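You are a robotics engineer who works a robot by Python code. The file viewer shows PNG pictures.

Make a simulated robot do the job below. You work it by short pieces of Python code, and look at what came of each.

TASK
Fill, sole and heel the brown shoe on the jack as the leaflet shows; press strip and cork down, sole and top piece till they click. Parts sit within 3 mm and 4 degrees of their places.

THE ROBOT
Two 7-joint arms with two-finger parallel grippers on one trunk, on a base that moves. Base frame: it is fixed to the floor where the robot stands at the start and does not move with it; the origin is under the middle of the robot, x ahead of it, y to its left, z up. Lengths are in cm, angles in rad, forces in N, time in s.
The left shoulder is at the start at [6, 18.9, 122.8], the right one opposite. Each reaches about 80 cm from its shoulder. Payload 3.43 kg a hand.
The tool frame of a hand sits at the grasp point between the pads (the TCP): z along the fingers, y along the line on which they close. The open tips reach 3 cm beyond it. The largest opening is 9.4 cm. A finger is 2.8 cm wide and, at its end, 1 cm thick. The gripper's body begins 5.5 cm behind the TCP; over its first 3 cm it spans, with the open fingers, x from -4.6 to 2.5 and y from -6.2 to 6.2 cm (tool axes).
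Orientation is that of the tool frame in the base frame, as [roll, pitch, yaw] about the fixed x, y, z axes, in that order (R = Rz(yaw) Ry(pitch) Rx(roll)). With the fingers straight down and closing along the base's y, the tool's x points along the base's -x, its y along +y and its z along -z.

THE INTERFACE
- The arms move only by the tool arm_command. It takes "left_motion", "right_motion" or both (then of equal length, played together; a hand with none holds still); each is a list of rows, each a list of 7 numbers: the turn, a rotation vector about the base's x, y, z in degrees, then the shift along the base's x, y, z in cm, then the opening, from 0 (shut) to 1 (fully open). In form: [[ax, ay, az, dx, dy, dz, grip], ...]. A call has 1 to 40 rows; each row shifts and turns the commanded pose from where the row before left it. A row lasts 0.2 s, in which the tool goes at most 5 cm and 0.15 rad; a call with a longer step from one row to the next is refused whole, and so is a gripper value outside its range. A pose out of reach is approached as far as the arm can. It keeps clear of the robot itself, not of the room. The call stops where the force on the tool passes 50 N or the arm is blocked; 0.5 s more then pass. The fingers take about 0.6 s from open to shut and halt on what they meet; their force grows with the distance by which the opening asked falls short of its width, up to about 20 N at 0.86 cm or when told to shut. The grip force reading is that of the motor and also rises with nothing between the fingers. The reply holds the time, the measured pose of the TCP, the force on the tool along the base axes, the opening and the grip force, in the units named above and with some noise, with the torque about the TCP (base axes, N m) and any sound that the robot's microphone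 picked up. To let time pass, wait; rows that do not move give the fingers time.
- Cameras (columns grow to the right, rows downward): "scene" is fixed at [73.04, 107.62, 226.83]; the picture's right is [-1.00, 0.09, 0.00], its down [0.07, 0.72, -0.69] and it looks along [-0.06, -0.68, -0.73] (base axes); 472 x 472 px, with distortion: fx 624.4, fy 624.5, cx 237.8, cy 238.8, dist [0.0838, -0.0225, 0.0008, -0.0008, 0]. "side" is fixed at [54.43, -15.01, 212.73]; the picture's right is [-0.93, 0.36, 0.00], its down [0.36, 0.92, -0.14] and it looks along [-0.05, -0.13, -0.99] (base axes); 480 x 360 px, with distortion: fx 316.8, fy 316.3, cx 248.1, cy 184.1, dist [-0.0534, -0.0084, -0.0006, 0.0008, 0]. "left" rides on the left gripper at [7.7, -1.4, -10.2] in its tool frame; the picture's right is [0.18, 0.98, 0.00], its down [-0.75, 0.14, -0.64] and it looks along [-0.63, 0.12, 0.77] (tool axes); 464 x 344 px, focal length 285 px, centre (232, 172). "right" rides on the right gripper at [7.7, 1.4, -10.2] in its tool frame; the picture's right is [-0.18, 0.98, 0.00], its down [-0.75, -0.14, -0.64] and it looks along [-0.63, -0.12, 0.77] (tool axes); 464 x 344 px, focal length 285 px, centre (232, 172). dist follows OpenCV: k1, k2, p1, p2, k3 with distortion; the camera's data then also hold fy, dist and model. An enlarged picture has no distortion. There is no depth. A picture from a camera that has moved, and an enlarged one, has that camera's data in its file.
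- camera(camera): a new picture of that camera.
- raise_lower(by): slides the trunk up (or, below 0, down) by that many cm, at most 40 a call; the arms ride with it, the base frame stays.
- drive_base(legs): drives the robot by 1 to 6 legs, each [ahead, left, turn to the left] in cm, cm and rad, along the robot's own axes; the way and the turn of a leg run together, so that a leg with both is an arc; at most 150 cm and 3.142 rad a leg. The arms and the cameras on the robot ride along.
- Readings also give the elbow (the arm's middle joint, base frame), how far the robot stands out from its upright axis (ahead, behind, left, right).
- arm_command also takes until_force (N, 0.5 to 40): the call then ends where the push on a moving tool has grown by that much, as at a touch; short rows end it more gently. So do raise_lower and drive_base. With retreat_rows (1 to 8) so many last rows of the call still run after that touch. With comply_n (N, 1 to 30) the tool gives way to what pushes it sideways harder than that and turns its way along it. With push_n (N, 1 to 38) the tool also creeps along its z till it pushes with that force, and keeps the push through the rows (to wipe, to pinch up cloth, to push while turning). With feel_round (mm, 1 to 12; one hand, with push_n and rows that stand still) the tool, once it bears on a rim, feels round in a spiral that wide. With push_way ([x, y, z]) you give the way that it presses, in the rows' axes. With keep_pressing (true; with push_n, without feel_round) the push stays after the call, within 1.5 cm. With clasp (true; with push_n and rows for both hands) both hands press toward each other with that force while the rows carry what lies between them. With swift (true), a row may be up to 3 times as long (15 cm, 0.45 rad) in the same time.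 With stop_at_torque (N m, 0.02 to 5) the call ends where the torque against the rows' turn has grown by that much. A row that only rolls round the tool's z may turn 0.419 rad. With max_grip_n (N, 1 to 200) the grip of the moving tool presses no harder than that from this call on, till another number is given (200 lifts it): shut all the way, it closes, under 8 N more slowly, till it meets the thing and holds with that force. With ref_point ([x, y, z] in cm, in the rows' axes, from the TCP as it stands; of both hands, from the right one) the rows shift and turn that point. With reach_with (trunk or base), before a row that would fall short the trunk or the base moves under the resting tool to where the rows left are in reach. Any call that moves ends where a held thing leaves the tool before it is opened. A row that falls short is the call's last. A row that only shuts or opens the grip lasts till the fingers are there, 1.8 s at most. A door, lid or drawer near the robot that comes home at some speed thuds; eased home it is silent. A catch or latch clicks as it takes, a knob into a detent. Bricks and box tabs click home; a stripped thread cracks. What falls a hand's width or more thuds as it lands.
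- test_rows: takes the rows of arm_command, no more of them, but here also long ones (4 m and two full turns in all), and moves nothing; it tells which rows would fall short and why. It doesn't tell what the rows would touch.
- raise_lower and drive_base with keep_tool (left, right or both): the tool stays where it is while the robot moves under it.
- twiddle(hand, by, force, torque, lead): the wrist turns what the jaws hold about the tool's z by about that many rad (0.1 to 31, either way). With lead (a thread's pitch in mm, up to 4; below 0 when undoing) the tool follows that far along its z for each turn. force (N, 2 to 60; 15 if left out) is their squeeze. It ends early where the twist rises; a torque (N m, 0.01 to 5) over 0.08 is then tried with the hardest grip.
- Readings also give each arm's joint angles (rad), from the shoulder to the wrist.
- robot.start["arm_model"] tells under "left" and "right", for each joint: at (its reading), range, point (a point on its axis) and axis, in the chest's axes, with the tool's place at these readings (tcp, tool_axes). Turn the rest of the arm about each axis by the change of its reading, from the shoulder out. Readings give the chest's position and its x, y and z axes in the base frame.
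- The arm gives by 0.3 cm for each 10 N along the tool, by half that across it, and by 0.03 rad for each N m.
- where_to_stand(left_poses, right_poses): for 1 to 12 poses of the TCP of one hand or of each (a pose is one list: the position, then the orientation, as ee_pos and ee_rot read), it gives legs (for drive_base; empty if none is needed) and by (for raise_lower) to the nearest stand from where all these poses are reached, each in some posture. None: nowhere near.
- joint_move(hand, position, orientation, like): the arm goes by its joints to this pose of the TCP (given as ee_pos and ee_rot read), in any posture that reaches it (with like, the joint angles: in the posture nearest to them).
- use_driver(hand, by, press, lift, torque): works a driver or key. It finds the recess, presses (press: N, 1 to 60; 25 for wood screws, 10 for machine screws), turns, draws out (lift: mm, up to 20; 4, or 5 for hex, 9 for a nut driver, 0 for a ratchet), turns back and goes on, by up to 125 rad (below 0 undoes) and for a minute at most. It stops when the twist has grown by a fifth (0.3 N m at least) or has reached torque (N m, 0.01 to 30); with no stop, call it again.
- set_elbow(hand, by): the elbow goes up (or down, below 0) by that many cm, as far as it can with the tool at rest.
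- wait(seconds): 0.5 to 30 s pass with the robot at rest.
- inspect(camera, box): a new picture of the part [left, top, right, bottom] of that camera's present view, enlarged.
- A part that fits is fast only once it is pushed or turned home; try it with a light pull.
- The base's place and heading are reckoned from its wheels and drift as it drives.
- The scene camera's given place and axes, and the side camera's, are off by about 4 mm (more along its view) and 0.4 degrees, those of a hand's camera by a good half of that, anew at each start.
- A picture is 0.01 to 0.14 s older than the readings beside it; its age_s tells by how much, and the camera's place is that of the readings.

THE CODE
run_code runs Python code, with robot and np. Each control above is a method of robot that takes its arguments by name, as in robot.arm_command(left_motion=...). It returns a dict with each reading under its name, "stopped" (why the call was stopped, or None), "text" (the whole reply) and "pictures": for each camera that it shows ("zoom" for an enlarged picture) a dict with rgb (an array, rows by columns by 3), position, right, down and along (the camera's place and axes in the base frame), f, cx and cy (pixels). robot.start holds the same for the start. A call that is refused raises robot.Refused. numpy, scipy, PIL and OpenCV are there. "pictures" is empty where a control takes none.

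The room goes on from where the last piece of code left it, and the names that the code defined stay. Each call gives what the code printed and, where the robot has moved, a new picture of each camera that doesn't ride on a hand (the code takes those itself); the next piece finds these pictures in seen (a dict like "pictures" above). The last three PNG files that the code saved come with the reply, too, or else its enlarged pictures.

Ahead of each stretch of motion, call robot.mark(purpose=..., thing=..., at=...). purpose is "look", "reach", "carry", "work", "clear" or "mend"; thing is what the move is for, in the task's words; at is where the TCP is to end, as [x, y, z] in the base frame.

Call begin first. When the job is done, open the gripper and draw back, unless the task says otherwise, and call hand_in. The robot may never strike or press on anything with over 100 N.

Request:
begin()

```text
The code runs in /workdir/runs/start0.
time_s: 0.0
left_ee_pos: [52.97, 19.59, 101.42]
left_ee_rot: [3.141, -0.001, -3.141]
left_force: [0.8, -0.1, 0.0]
left_ft_torque: [0.02, -0.01, 0.01]
left_grip_width: 9.39
left_grasp_force: 0.0
left_joint angles: [0.014, 0.831, 0.096, 1.503, 0.0, 0.71, -0.016]
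left_elbow: [32.31, 19.27, 140.46]
right_ee_pos: [32.75, -12.25, 102.48]
right_ee_rot: [3.141, -0.001, -3.141]
right_force: [-0.6, -0.2, 0.8]
right_ft_torque: [0.0, -0.02, -0.01]
right_grip_width: 9.4
right_grasp_force: 0.1
right_joint angles: [-0.243, 0.236, 0.459, 2.164, 0.0, 0.279, 0.243]
right_elbow: [22.26, -14.71, 148.37]
trunk travel left (down, up): [-80.0, 19.0]
robot x, y, heading: [-0.18, 0.04, 0.0]
stands out: [57.6, 23.0, 25.8, 26.8]
chest position: [0.15, -0.01, 122.76]
chest axes: [[1.0, 0.0, -0.0018], [0.0, 1.0, -0.0002], [0.0018, 0.0002, 1.0]]
at 0 s; pictures: scene, side
```

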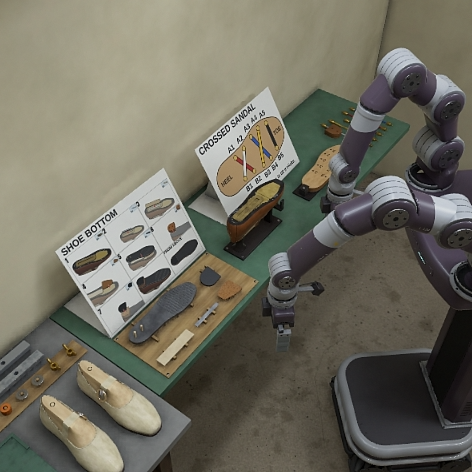

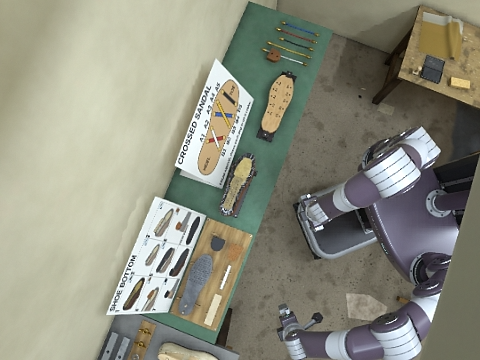

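```python
from PIL import Image
def save(p,name,scale=1):
    im=Image.fromarray(np.asarray(p['rgb']).astype(np.uint8))
    if scale!=1: im=im.resize((int(im.width*scale),int(im.height*scale)),Image.LANCZOS)
    im.save(name)
def zoom(cam,box,name,scale=1):
    r=robot.inspect(camera=cam,box=box)
    p=r['pictures']['zoom']
    save(p,name,scale)
    return p
z1=zoom('scene',[50,160,215,340],'z1.png')
z2=zoom('scene',[115,245,265,385],'z2.png')
z3=zoom('scene',[210,170,300,265],'z3.png')
print({k:(v if k!='rgb' else v.shape) for k,v in z1.items()})
print(robot.start.keys())
print(robot.start['arm_model'])
```

```text
{'position': array([ 73.04, 107.62, 226.83]), 'right': array([-0.9955,  0.0945,  0.    ]), 'down': array([ 0.0687,  0.7237, -0.6867]), 'along': array([-0.0649, -0.6836, -0.7269]), 'f': 1640.4, 'cx': 510.5, 'cy': 206.7, 'age_s': 0.098, 'rgb': (472, 472, 3)}
dict_keys(['stopped', 'text', 'time_s', 'left_ee_pos', 'left_ee_rot', 'left_force', 'left_ft_torque', 'left_grip_width', 'left_grasp_force', 'left_joint angles', 'left_elbow', 'right_ee_pos', 'right_ee_rot', 'right_force', 'right_ft_torque', 'right_grip_width', 'right_grasp_force', 'right_joint angles', 'right_elbow', 'trunk travel left (down, up)', 'robot x, y, heading', 'stands out', 'chest position', 'chest axes', 'pictures', 'arm_model'])
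{'left': {'at': [0.01449, 0.8313, 0.09547, 1.50343, 0.00035, 0.71035, -0.01484], 'range': [[-2.25147, 2.25147], [-0.31416, 2.70526], [-0.45379, 1.65806], [0.03491, 2.56563], [-2.86234, 2.86234], [-2.00713, 0.95993], [-3.00197, 3.00197]], 'point': [[5.79, 18.86, -9.94], [5.78, 18.86, 0.06], [17.49, 19.02, 10.77], [32.25, 19.24, 17.56], [40.54, 19.36, 13.28], [52.57, 19.53, -0.63], [52.59, 19.53, -7.63]], 'axis': [[-0.0018, -0.0002, 1.0], [-0.0144, 0.9999, 0.0002], [-0.0144, 0.9999, 0.0002], [-0.0144, 0.9999, 0.0002], [-0.6542, -0.0096, 0.7562], [-0.0148, 0.9999, -0.0001], [-0.0029, 0.0, 1.0]], 'slides': [False, False, False, False, False, False, False], 'tcp': [52.63, 19.53, -21.13], 'tool_axes': [[-1.0, 0.0001, -0.0029], [0.0001, 1.0, 0.0], [0.0029, 0.0, -1.0]]}, 'right': {'at': [-0.2426, 0.23649, 0.45955, 2.16491, -0.0007, 0.27978, 0.2433], 'range': [[-2.25147, 2.25147], [-0.31416, 2.70526], [-0.45379, 1.65806], [0.03491, 2.56563], [-2.86234, 2.86234], [-2.00713, 0.95993], [-3.00197, 3.00197]], 'point': [[5.79, -18.91, -9.95], [5.78, -18.91, 0.05], [9.36, -18.02, 15.49], [21.8, -14.94, 25.47], [27.38, -13.56, 18.13], [32.36, -12.33, 0.46], [32.38, -12.33, -6.54]], 'axis': [[0.0018, 0.0002, -1.0], [-0.2403, 0.9707, -0.0002], [-0.2403, 0.9707, -0.0002], [-0.2403, 0.9707, -0.0002], [0.2707, 0.0668, -0.9603], [-0.241, 0.9705, -0.0004], [0.0027, 0.0002, -1.0]], 'slides': [False, False, False, False, False, False, False], 'tcp': [32.41, -12.32, -20.04], 'tool_axes': [[-1.0, -0.0001, -0.0027], [-0.0001, 1.0, 0.0002], [0.0027, 0.0002, -1.0]]}}
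at 0 s; pictures: z1.png, z2.png, z3.png
```

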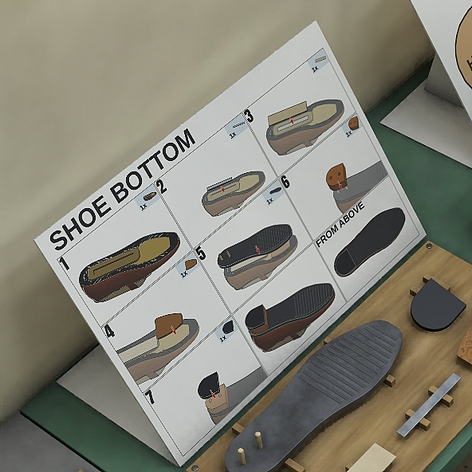

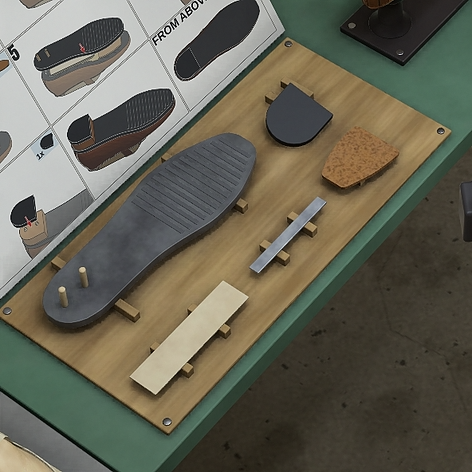

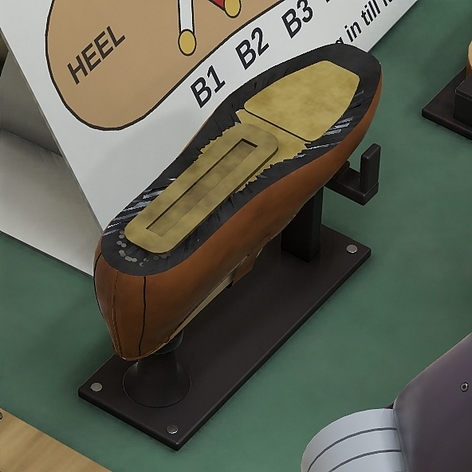

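```python
z=zoom('scene',[65,215,125,285],'z1.png',2)
z=zoom('scene',[110,185,165,250],'z2.png',2)
z=zoom('scene',[135,170,195,235],'z3.png',2)
```

```text
at 0 s; pictures: z1.png, z2.png, z3.png
```

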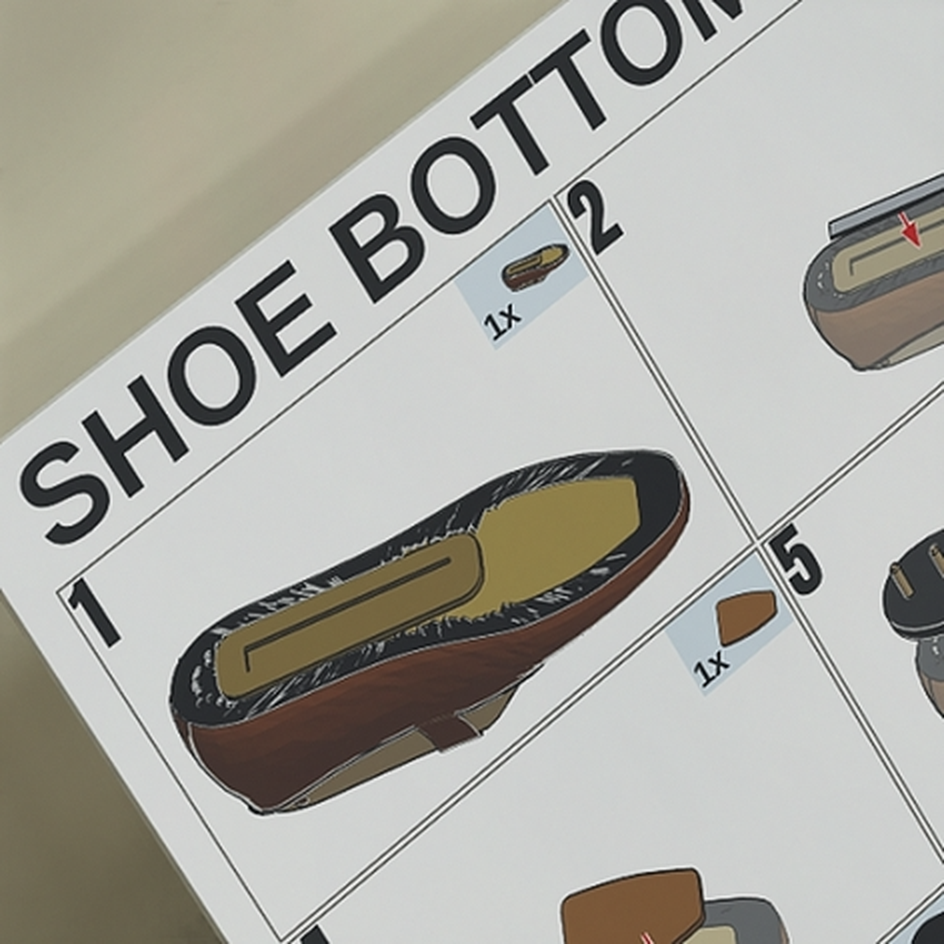

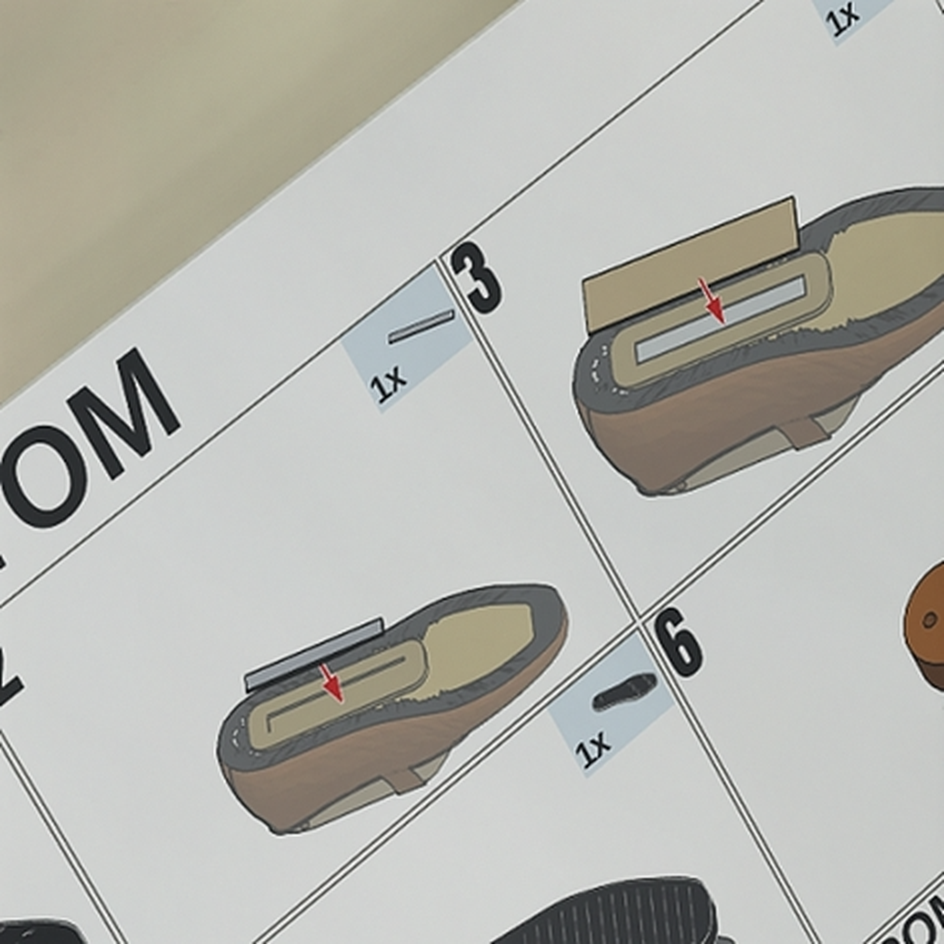

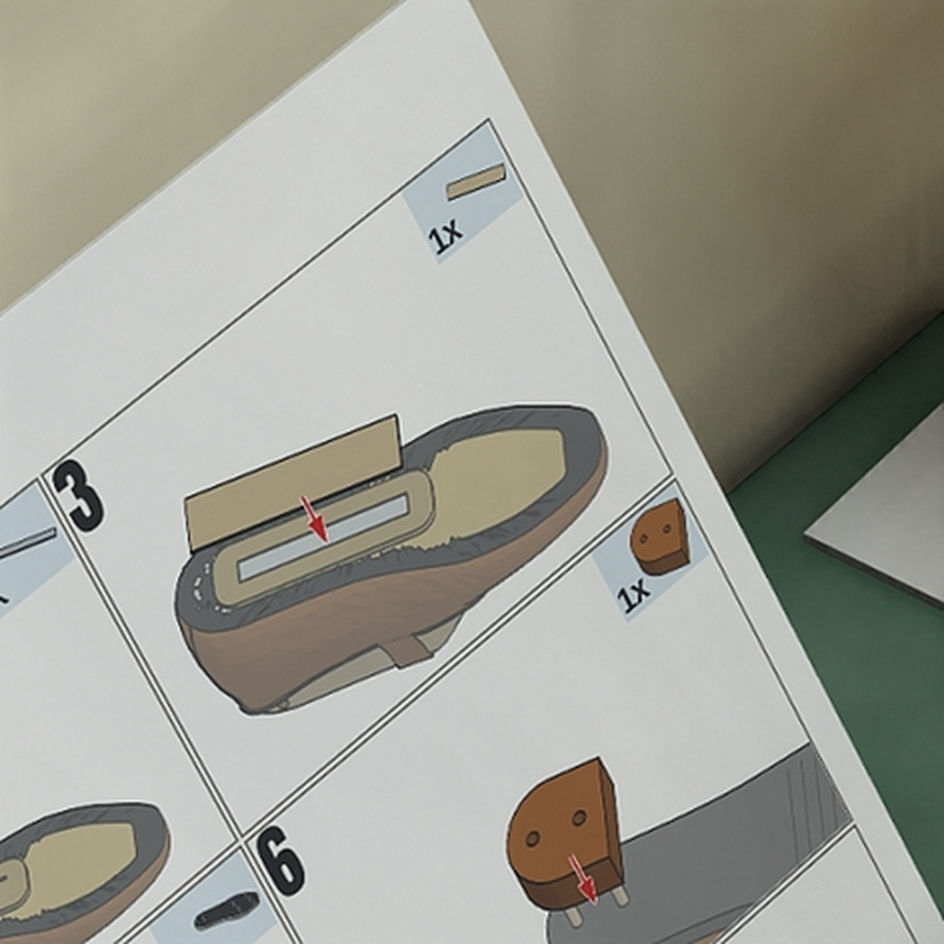

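```python
z=zoom('scene',[80,255,140,325],'z1.png',2)
z=zoom('scene',[115,235,175,300],'z2.png',2)
z=zoom('scene',[150,205,210,275],'z3.png',2)
```

```text
at 0 s; pictures: z1.png, z2.png, z3.png
```

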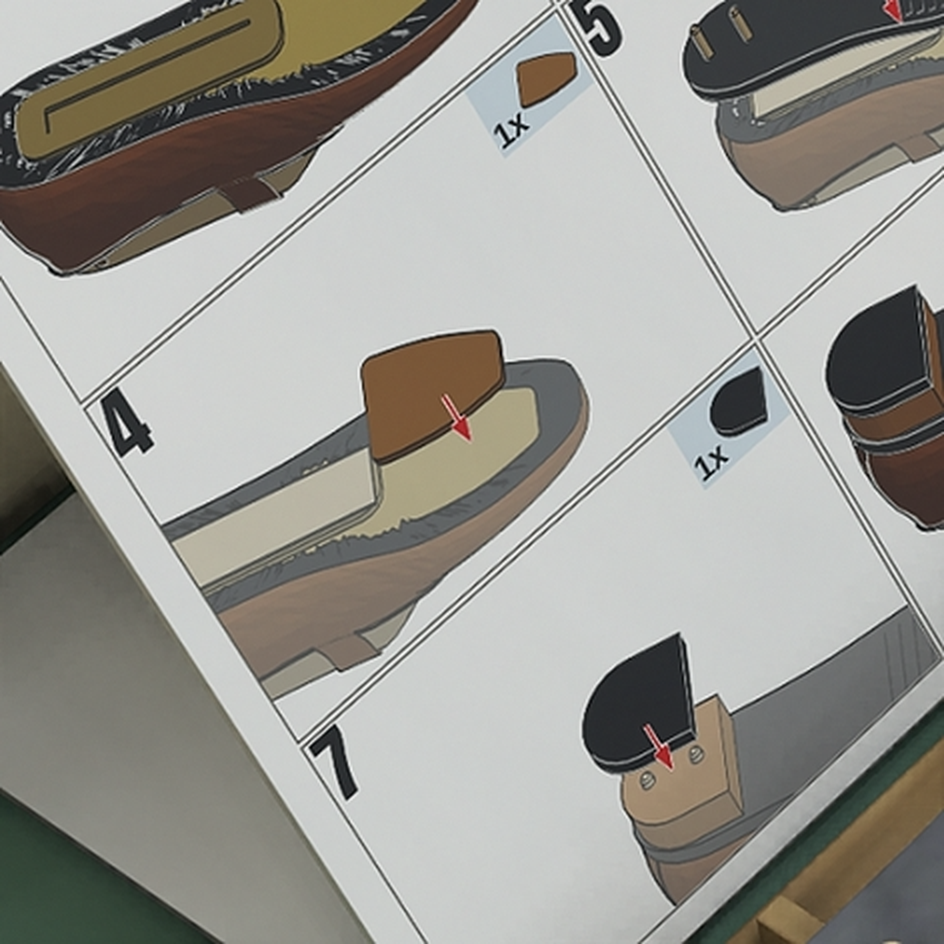

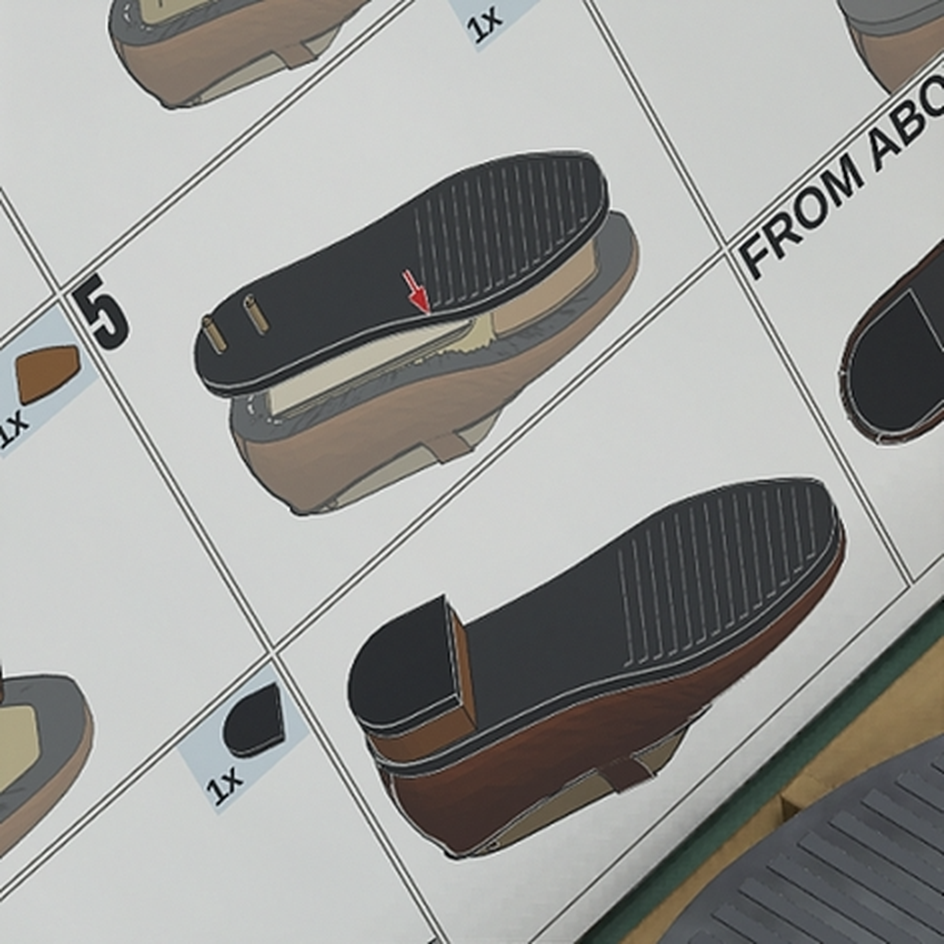

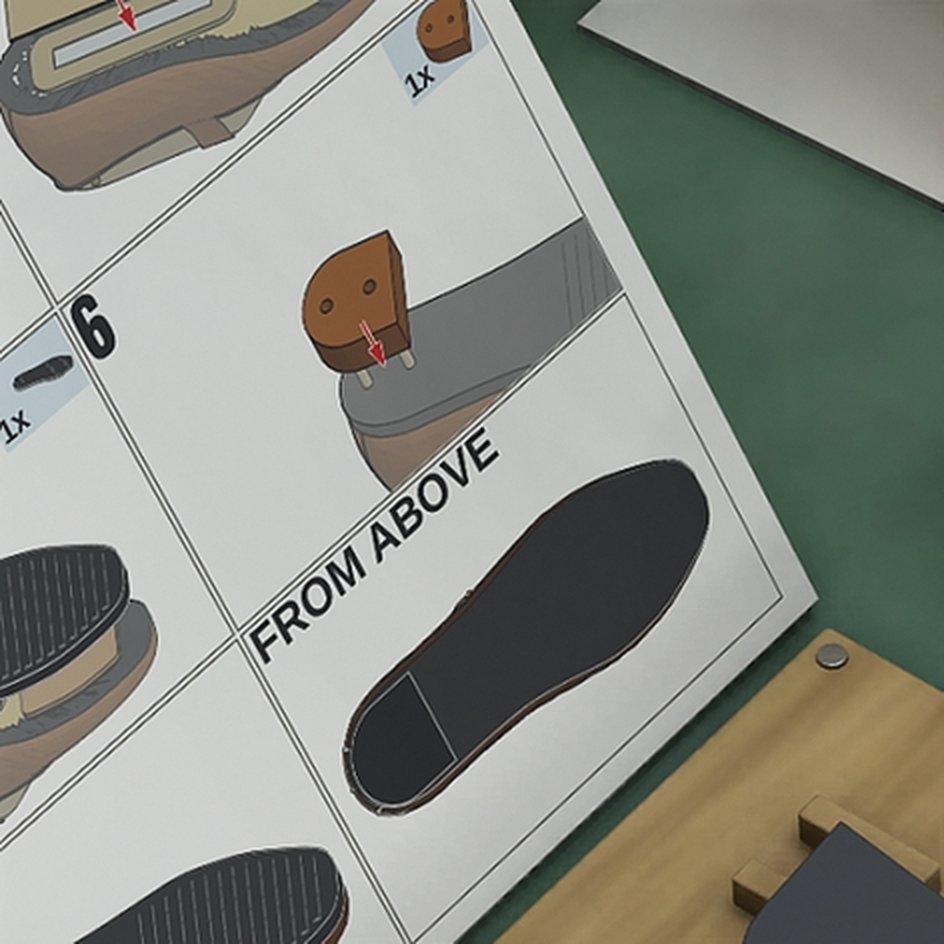

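```python
z=zoom('side',[240,10,330,100],'z1.png',2)
z=zoom('side',[160,210,270,340],'z2.png',2)
z=zoom('side',[200,145,280,225],'z3.png',2)
```

```text
at 0 s; pictures: z1.png, z2.png, z3.png
```

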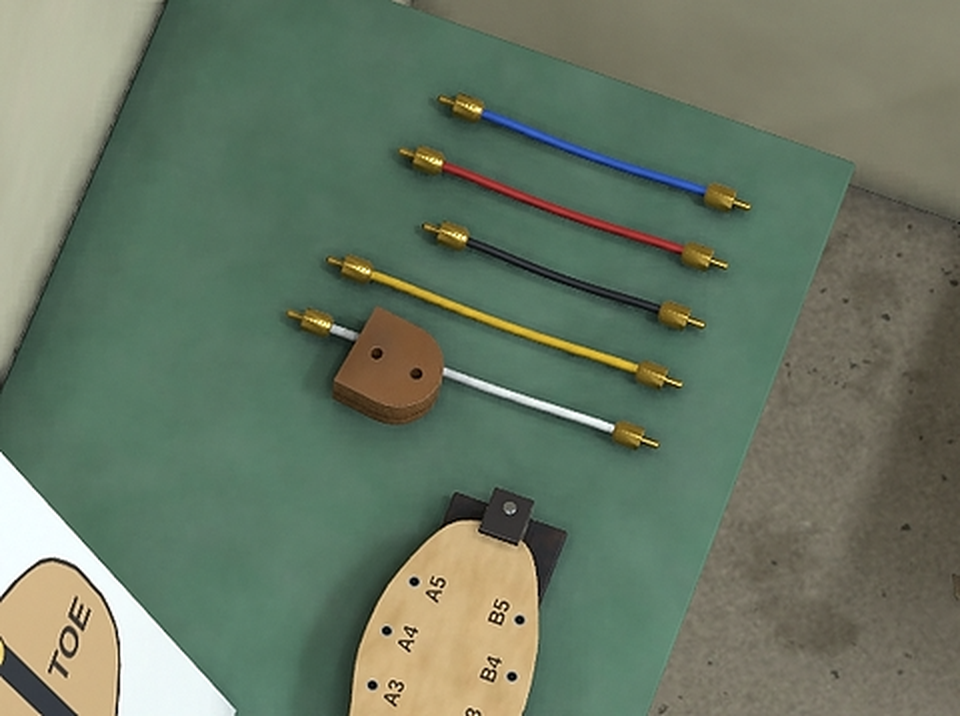

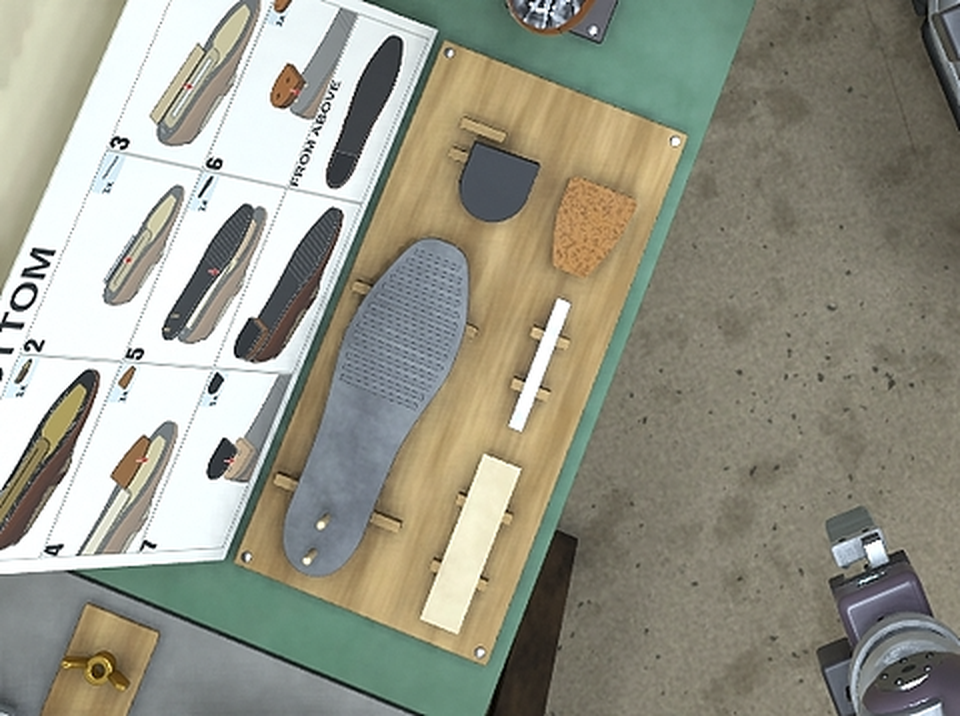

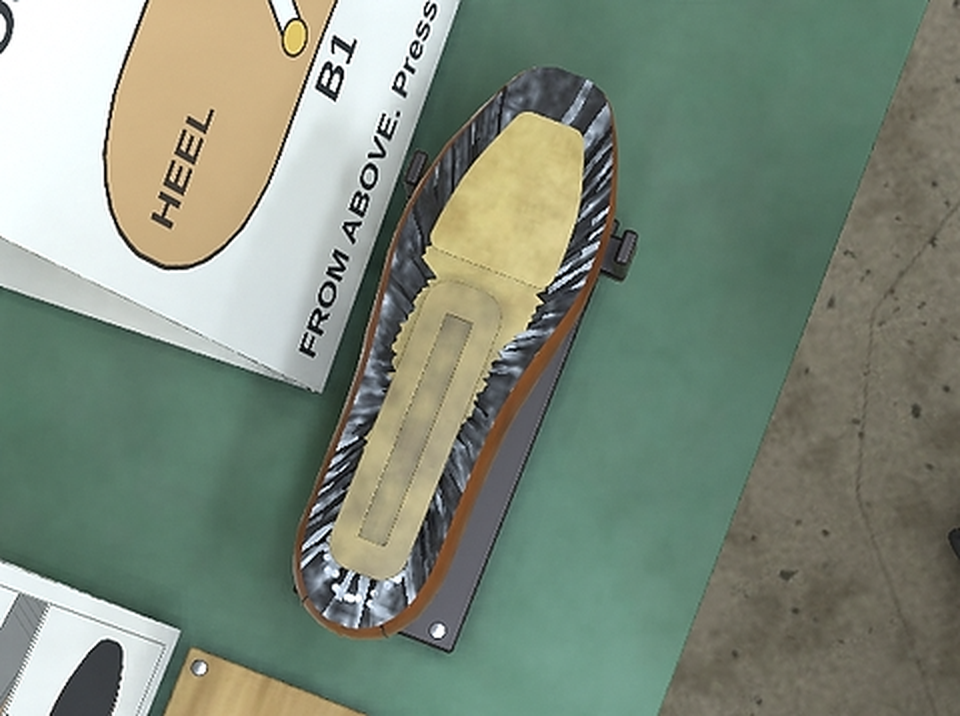

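```python
import cv2
from scipy.spatial.transform import Rotation as Rot
def ray(p,u,v):
    x=(u-p['cx'])/p['f']; y=(v-p['cy'])/p.get('fy',p['f'])
    if 'dist' in p and p['dist'] is not None:
        K=np.array([[p['f'],0,p['cx']],[0,p.get('fy',p['f']),p['cy']],[0,0,1.]])
        x,y=cv2.undistortPoints(np.array([[[u,v]]],float),K,np.array(p['dist'],float))[0,0]
    d=np.array(p['along'])+x*np.array(p['right'])+y*np.array(p['down'])
    return np.array(p['position'],float),d/np.linalg.norm(d)
def onz(p,u,v,z):
    o,d=ray(p,u,v); return o+d*(z-o[2])/d[2]
def proj(p,X):
    X=np.atleast_2d(X)-np.array(p['position'])
    c=np.stack([X@np.array(p['right']),X@np.array(p['down']),X@np.array(p['along'])],1)
    if 'dist' in p and p['dist'] is not None:
        K=np.array([[p['f'],0,p['cx']],[0,p.get('fy',p['f']),p['cy']],[0,0,1.]])
        return cv2.projectPoints(c,np.zeros(3),np.zeros(3),K,np.array(p['dist'],float))[0][:,0]
    return np.stack([p['cx']+p['f']*c[:,0]/c[:,2],p['cy']+p['f']*c[:,1]/c[:,2]],1)
def tri(*obs):
    A=np.zeros((3,3));b=np.zeros(3);rs=[]
    for p,u,v in obs:
        o,d=ray(p,u,v);M=np.eye(3)-np.outer(d,d);A+=M;b+=M@o;rs.append((o,M))
    X=np.linalg.solve(A,b)
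    return X,[round(float(np.linalg.norm(M@(X-o))),2) for o,M in rs]
np.set_printoptions(precision=2,suppress=True,linewidth=150)
S0=robot.start['pictures']
print({k:{a:b for a,b in v.items() if a!='rgb'} for k,v in S0.items()})
sb=zoom('side',[160,210,270,340],'z1.png',2)
cb=zoom('scene',[115,245,265,385],'z2.png',2)
print(sb['rgb'].shape,cb['rgb'].shape)
# board screws
for (a,b),(c,d) in [((448,53),(288,43.5)),((676,141),(441,131)),((481,652),(167,422)),((247,556),(7,311))]:
    print(tri((sb,a/2,b/2),(cb,c,d)))
```

```text
{'scene': {'position': array([ 73.04, 107.62, 226.83]), 'right': array([-1.  ,  0.09,  0.  ]), 'down': array([ 0.07,  0.72, -0.69]), 'along': array([-0.06, -0.68, -0.73]), 'f': 624.4, 'cx': 237.8, 'cy': 238.8, 'fy': 624.5, 'dist': array([ 0.08, -0.02,  0.  , -0.  ,  0.  ]), 'model': 'radial', 'age_s': 0.098}, 'right': {'position': array([ 25.2 , -10.91, 112.75]), 'right': array([ 0.18,  0.98, -0.  ]), 'down': array([ 0.75, -0.14,  0.64]), 'along': array([ 0.63, -0.12, -0.77]), 'f': 284.6, 'cx': 232.0, 'cy': 172.0, 'age_s': 0.022}, 'left': {'position': array([ 45.3 ,  18.14, 111.53]), 'right': array([-0.18,  0.98, -0.  ]), 'down': array([0.75, 0.14, 0.64]), 'along': array([ 0.63,  0.12, -0.77]), 'f': 284.6, 'cx': 232.0, 'cy': 172.0, 'age_s': 0.038}, 'side': {'position': array([ 54.43, -15.01, 212.73]), 'right': array([-0.93,  0.36,  0.  ]), 'down': array([ 0.36,  0.92, -0.14]), 'along': array([-0.05, -0.13, -0.99]), 'f': 316.8, 'cx': 248.1, 'cy': 184.1, 'fy': 316.3, 'dist': array([-0.05, -0.01, -0.  ,  0.  ,  0.  ]), 'model': 'radial', 'age_s': 0.067}}
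(358, 480, 3) (472, 472, 3)
(array([ 69.47, -24.23,  80.57]), [0.87, 0.87])
(array([ 55.5 , -11.65,  80.59]), [0.91, 0.91])
(array([82.29, 17.89, 80.49]), [0.88, 0.88])
(array([96.21,  5.31, 80.44]), [0.89, 0.89])
at 0 s; pictures: z1.png, z2.png
```

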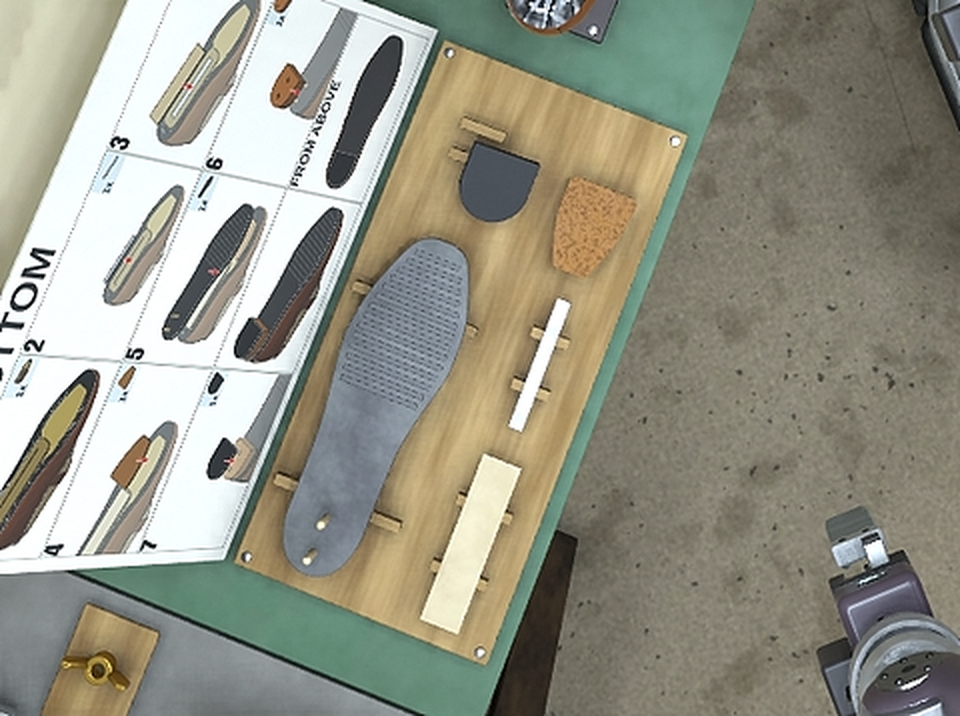

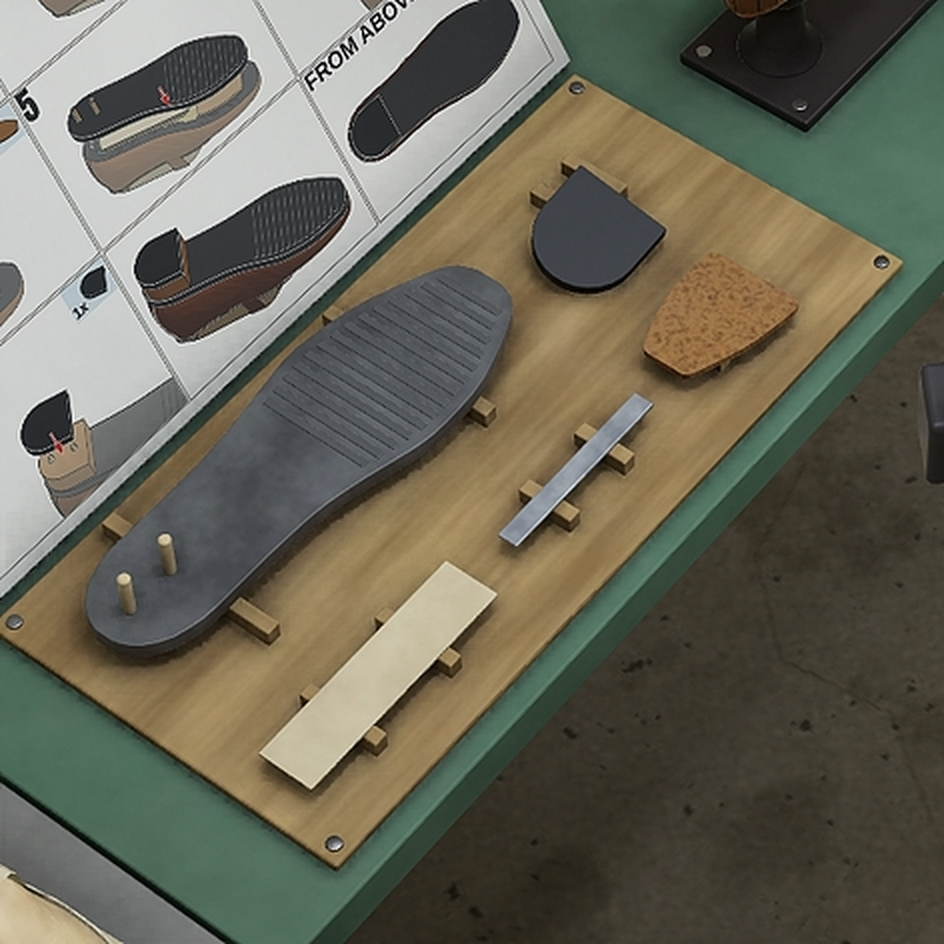

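```python
def cam(c):
    return robot.camera(camera=c)['pictures'][c]
L0=cam('left');R0=cam('right')
save(L0,'z1.png',2);save(R0,'z2.png',2)
print({a:b for a,b in L0.items() if a!='rgb'})
np.set_printoptions(precision=4)
print(L0['right'],L0['down'],L0['along'],robot.start['left_ee_pos'],robot.start['left_ee_rot'])
np.set_printoptions(precision=2)
```

```text
{'position': array([ 45.3 ,  18.14, 111.53]), 'right': array([-0.18,  0.98, -0.  ]), 'down': array([0.75, 0.14, 0.64]), 'along': array([ 0.63,  0.12, -0.77]), 'f': 284.6, 'cx': 232.0, 'cy': 172.0, 'age_s': 0.038}
[-0.1832  0.983  -0.0019] [0.7543 0.1419 0.6411] [ 0.6305  0.1161 -0.7675] [52.97, 19.59, 101.42] [3.141, -0.001, -3.141]
at 0 s; pictures: z1.png, z2.png
```

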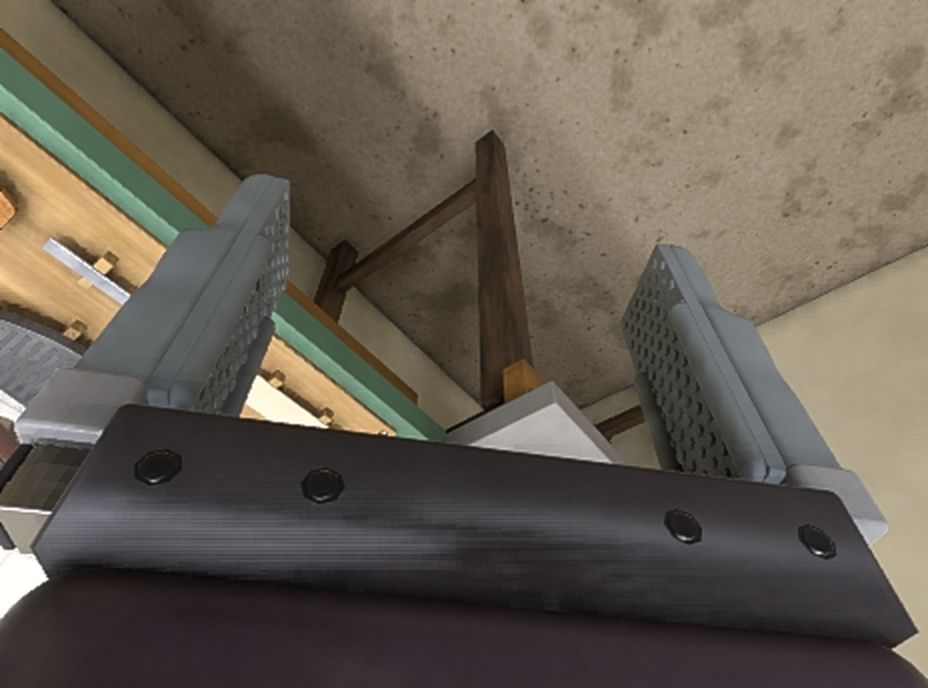

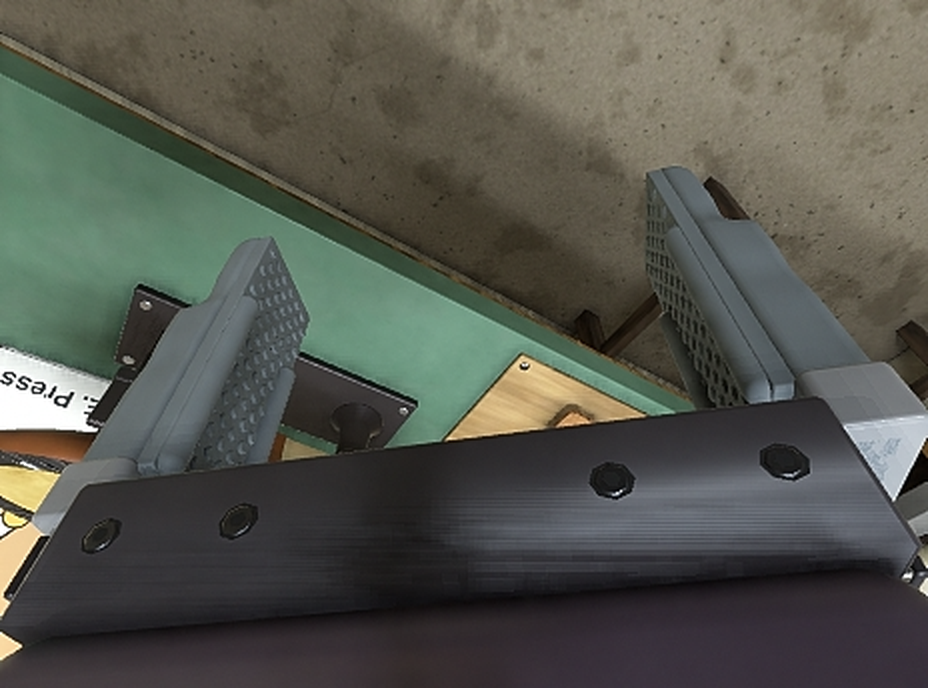

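```python
Z={}
Z['c_shoe']=zoom('scene',[215,172,295,252],'z1.png',2)
Z['s_shoe']=zoom('side',[198,150,283,218],'z2.png',2)
Z['c_heel']=zoom('scene',[300,90,380,170],'z3.png',2)
for k,v in Z.items(): print(k,v['f'],v['rgb'].shape)
```

```text
c_shoe 3687.3 (472, 472, 3)
s_shoe 1662.6 (358, 480, 3)
c_heel 3702.0 (472, 472, 3)
at 0 s; pictures: z1.png, z2.png, z3.png
```

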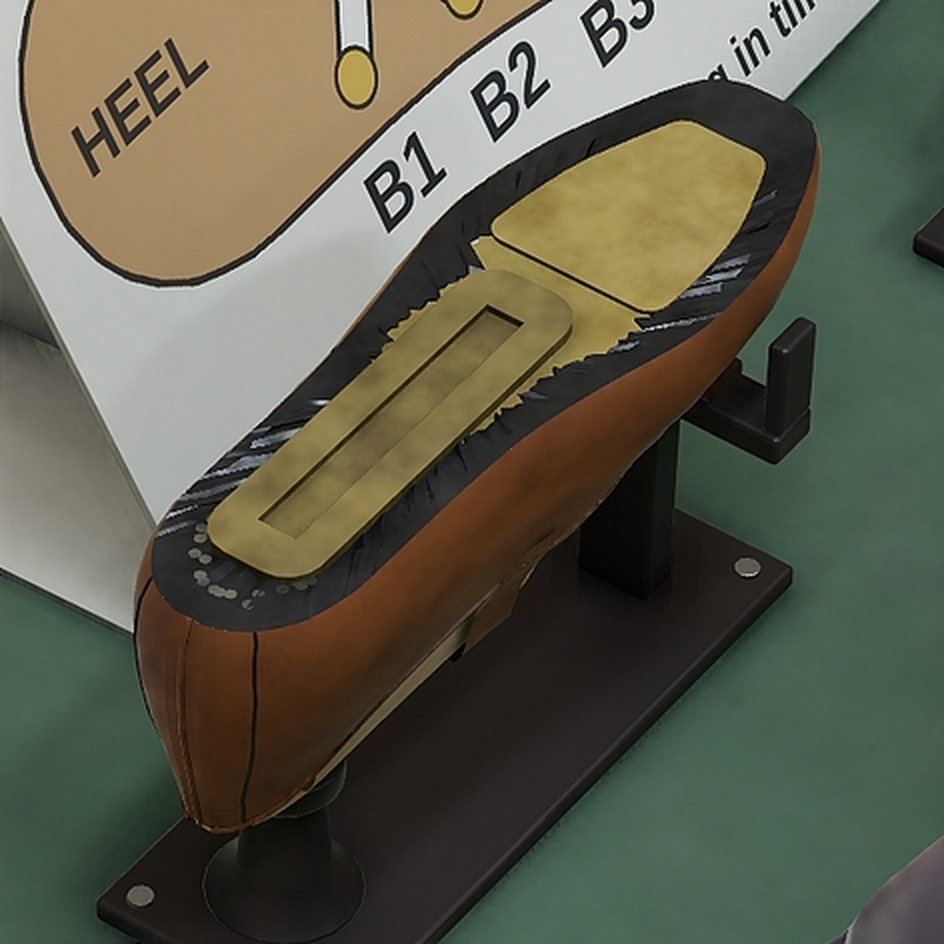

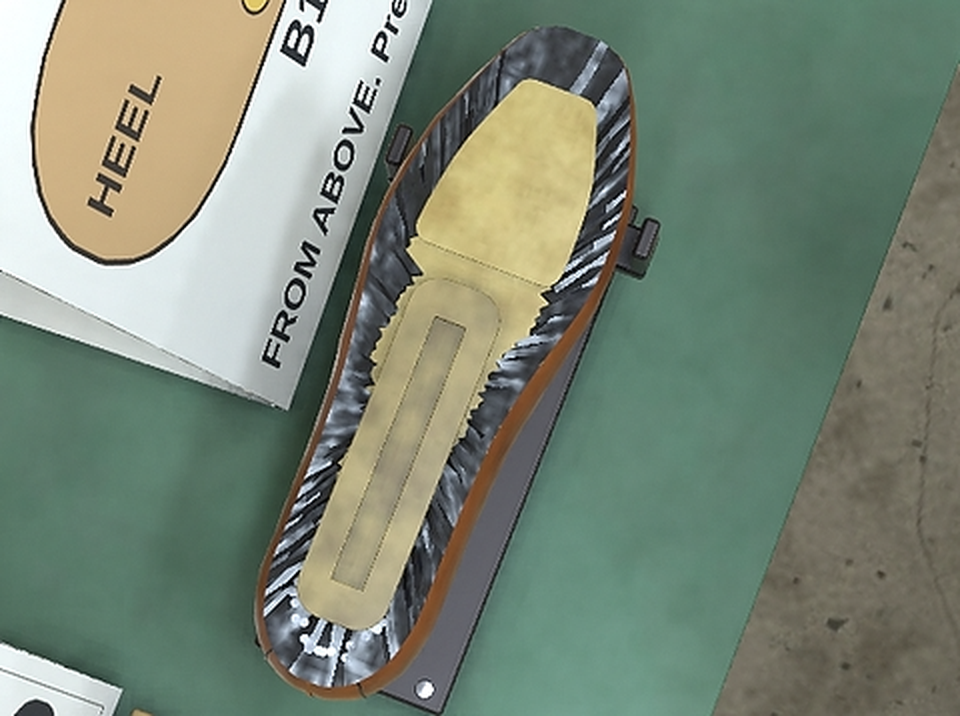

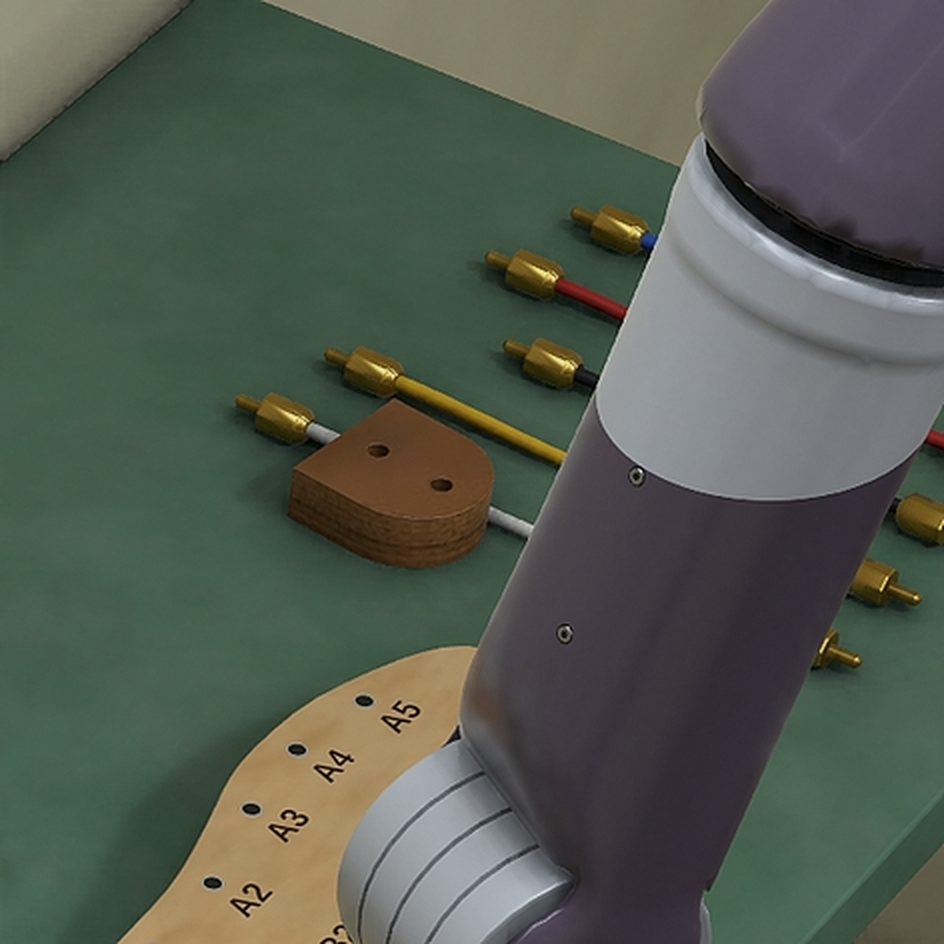

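```python
Z['c_p1']=zoom('scene',[185,255,263,333],'z1.png',2)
Z['s_p1']=zoom('side',[185,222,265,282],'z2.png',2)
Z['c_p2']=zoom('scene',[122,300,200,378],'z3.png',2)
Z['s_p2']=zoom('side',[158,270,238,330],'z4.png',2)
import os; os.remove('z4.png')
```

```text
at 0 s; pictures: z1.png, z2.png, z3.png
```

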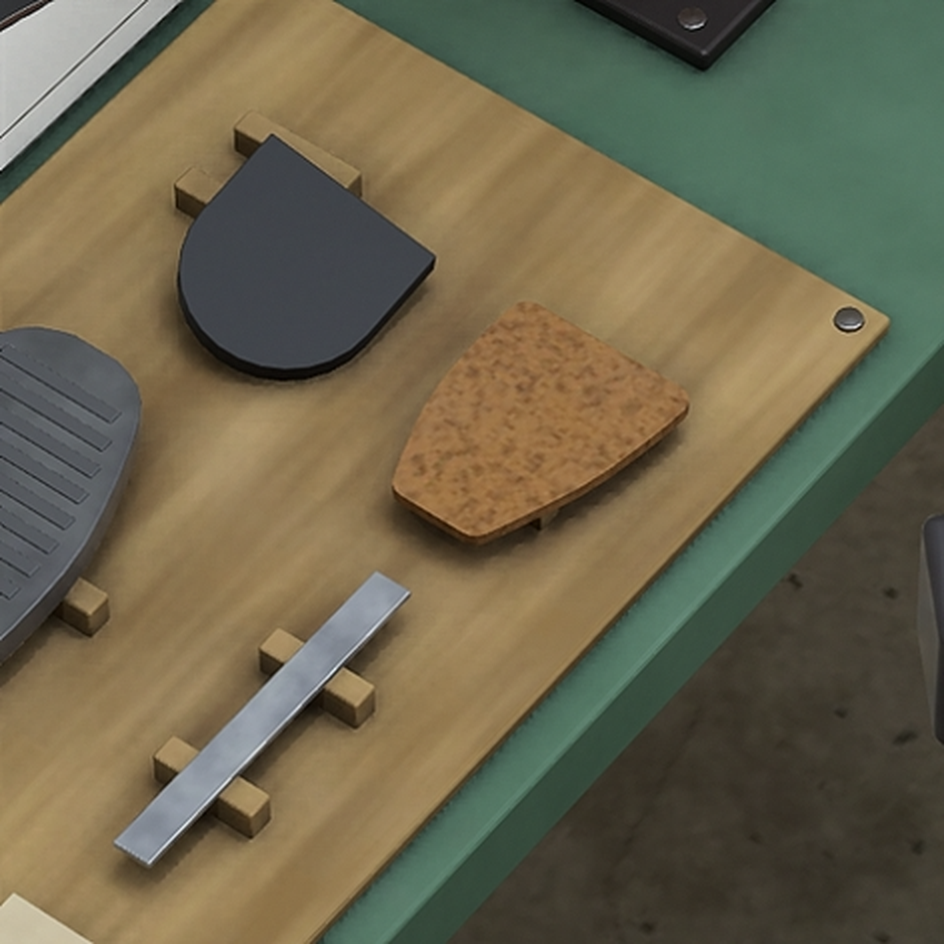

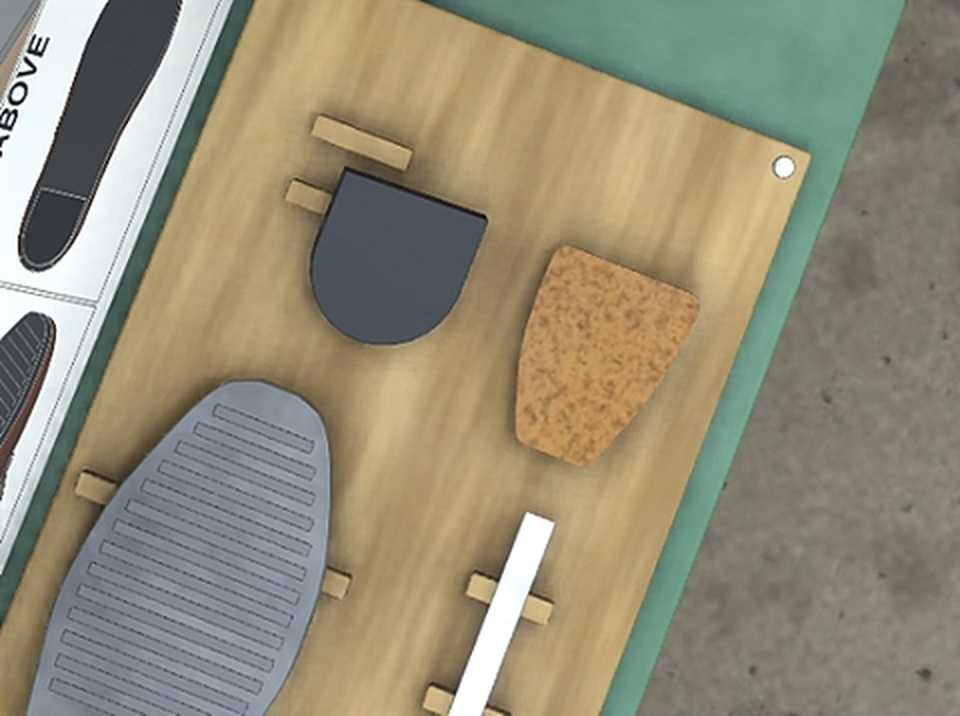

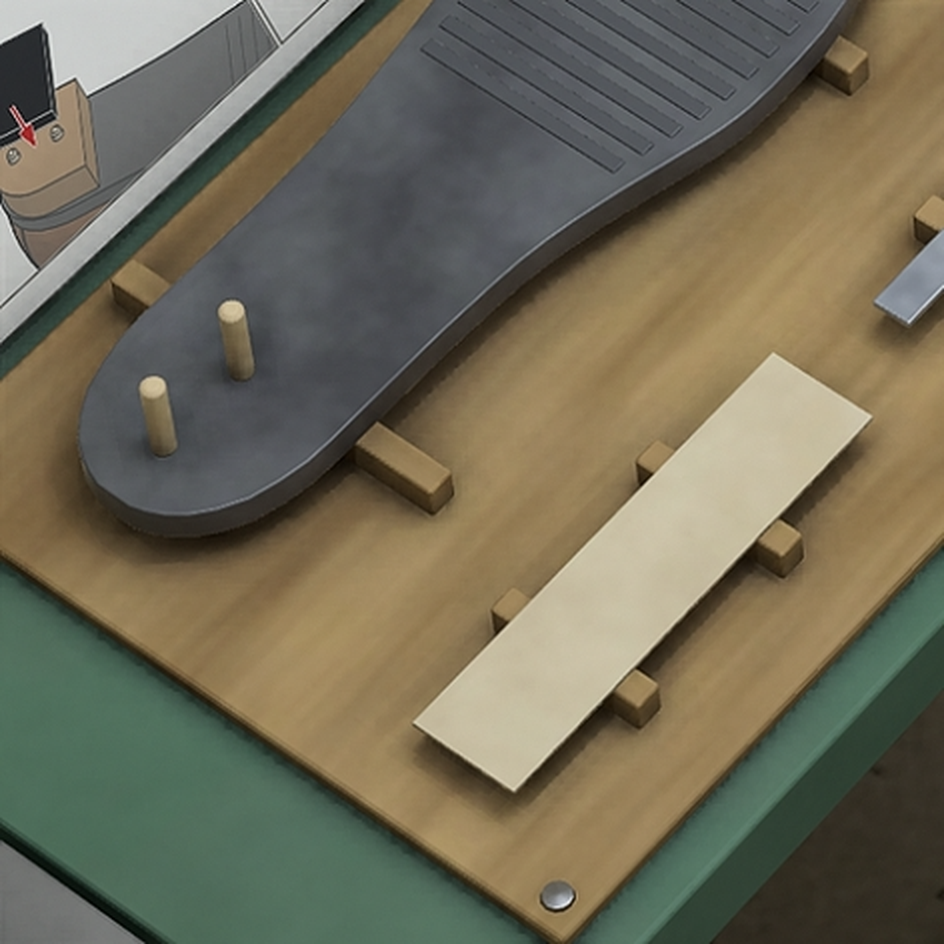

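```python
save(Z['s_p2'],'z1.png',2)
Z['s_heel']=zoom('side',[245,20,325,80],'z2.png',2)
Z['s_p3']=zoom('side',[168,250,248,310],'z3.png',2)
```

```text
at 0 s; pictures: z1.png, z2.png, z3.png
```

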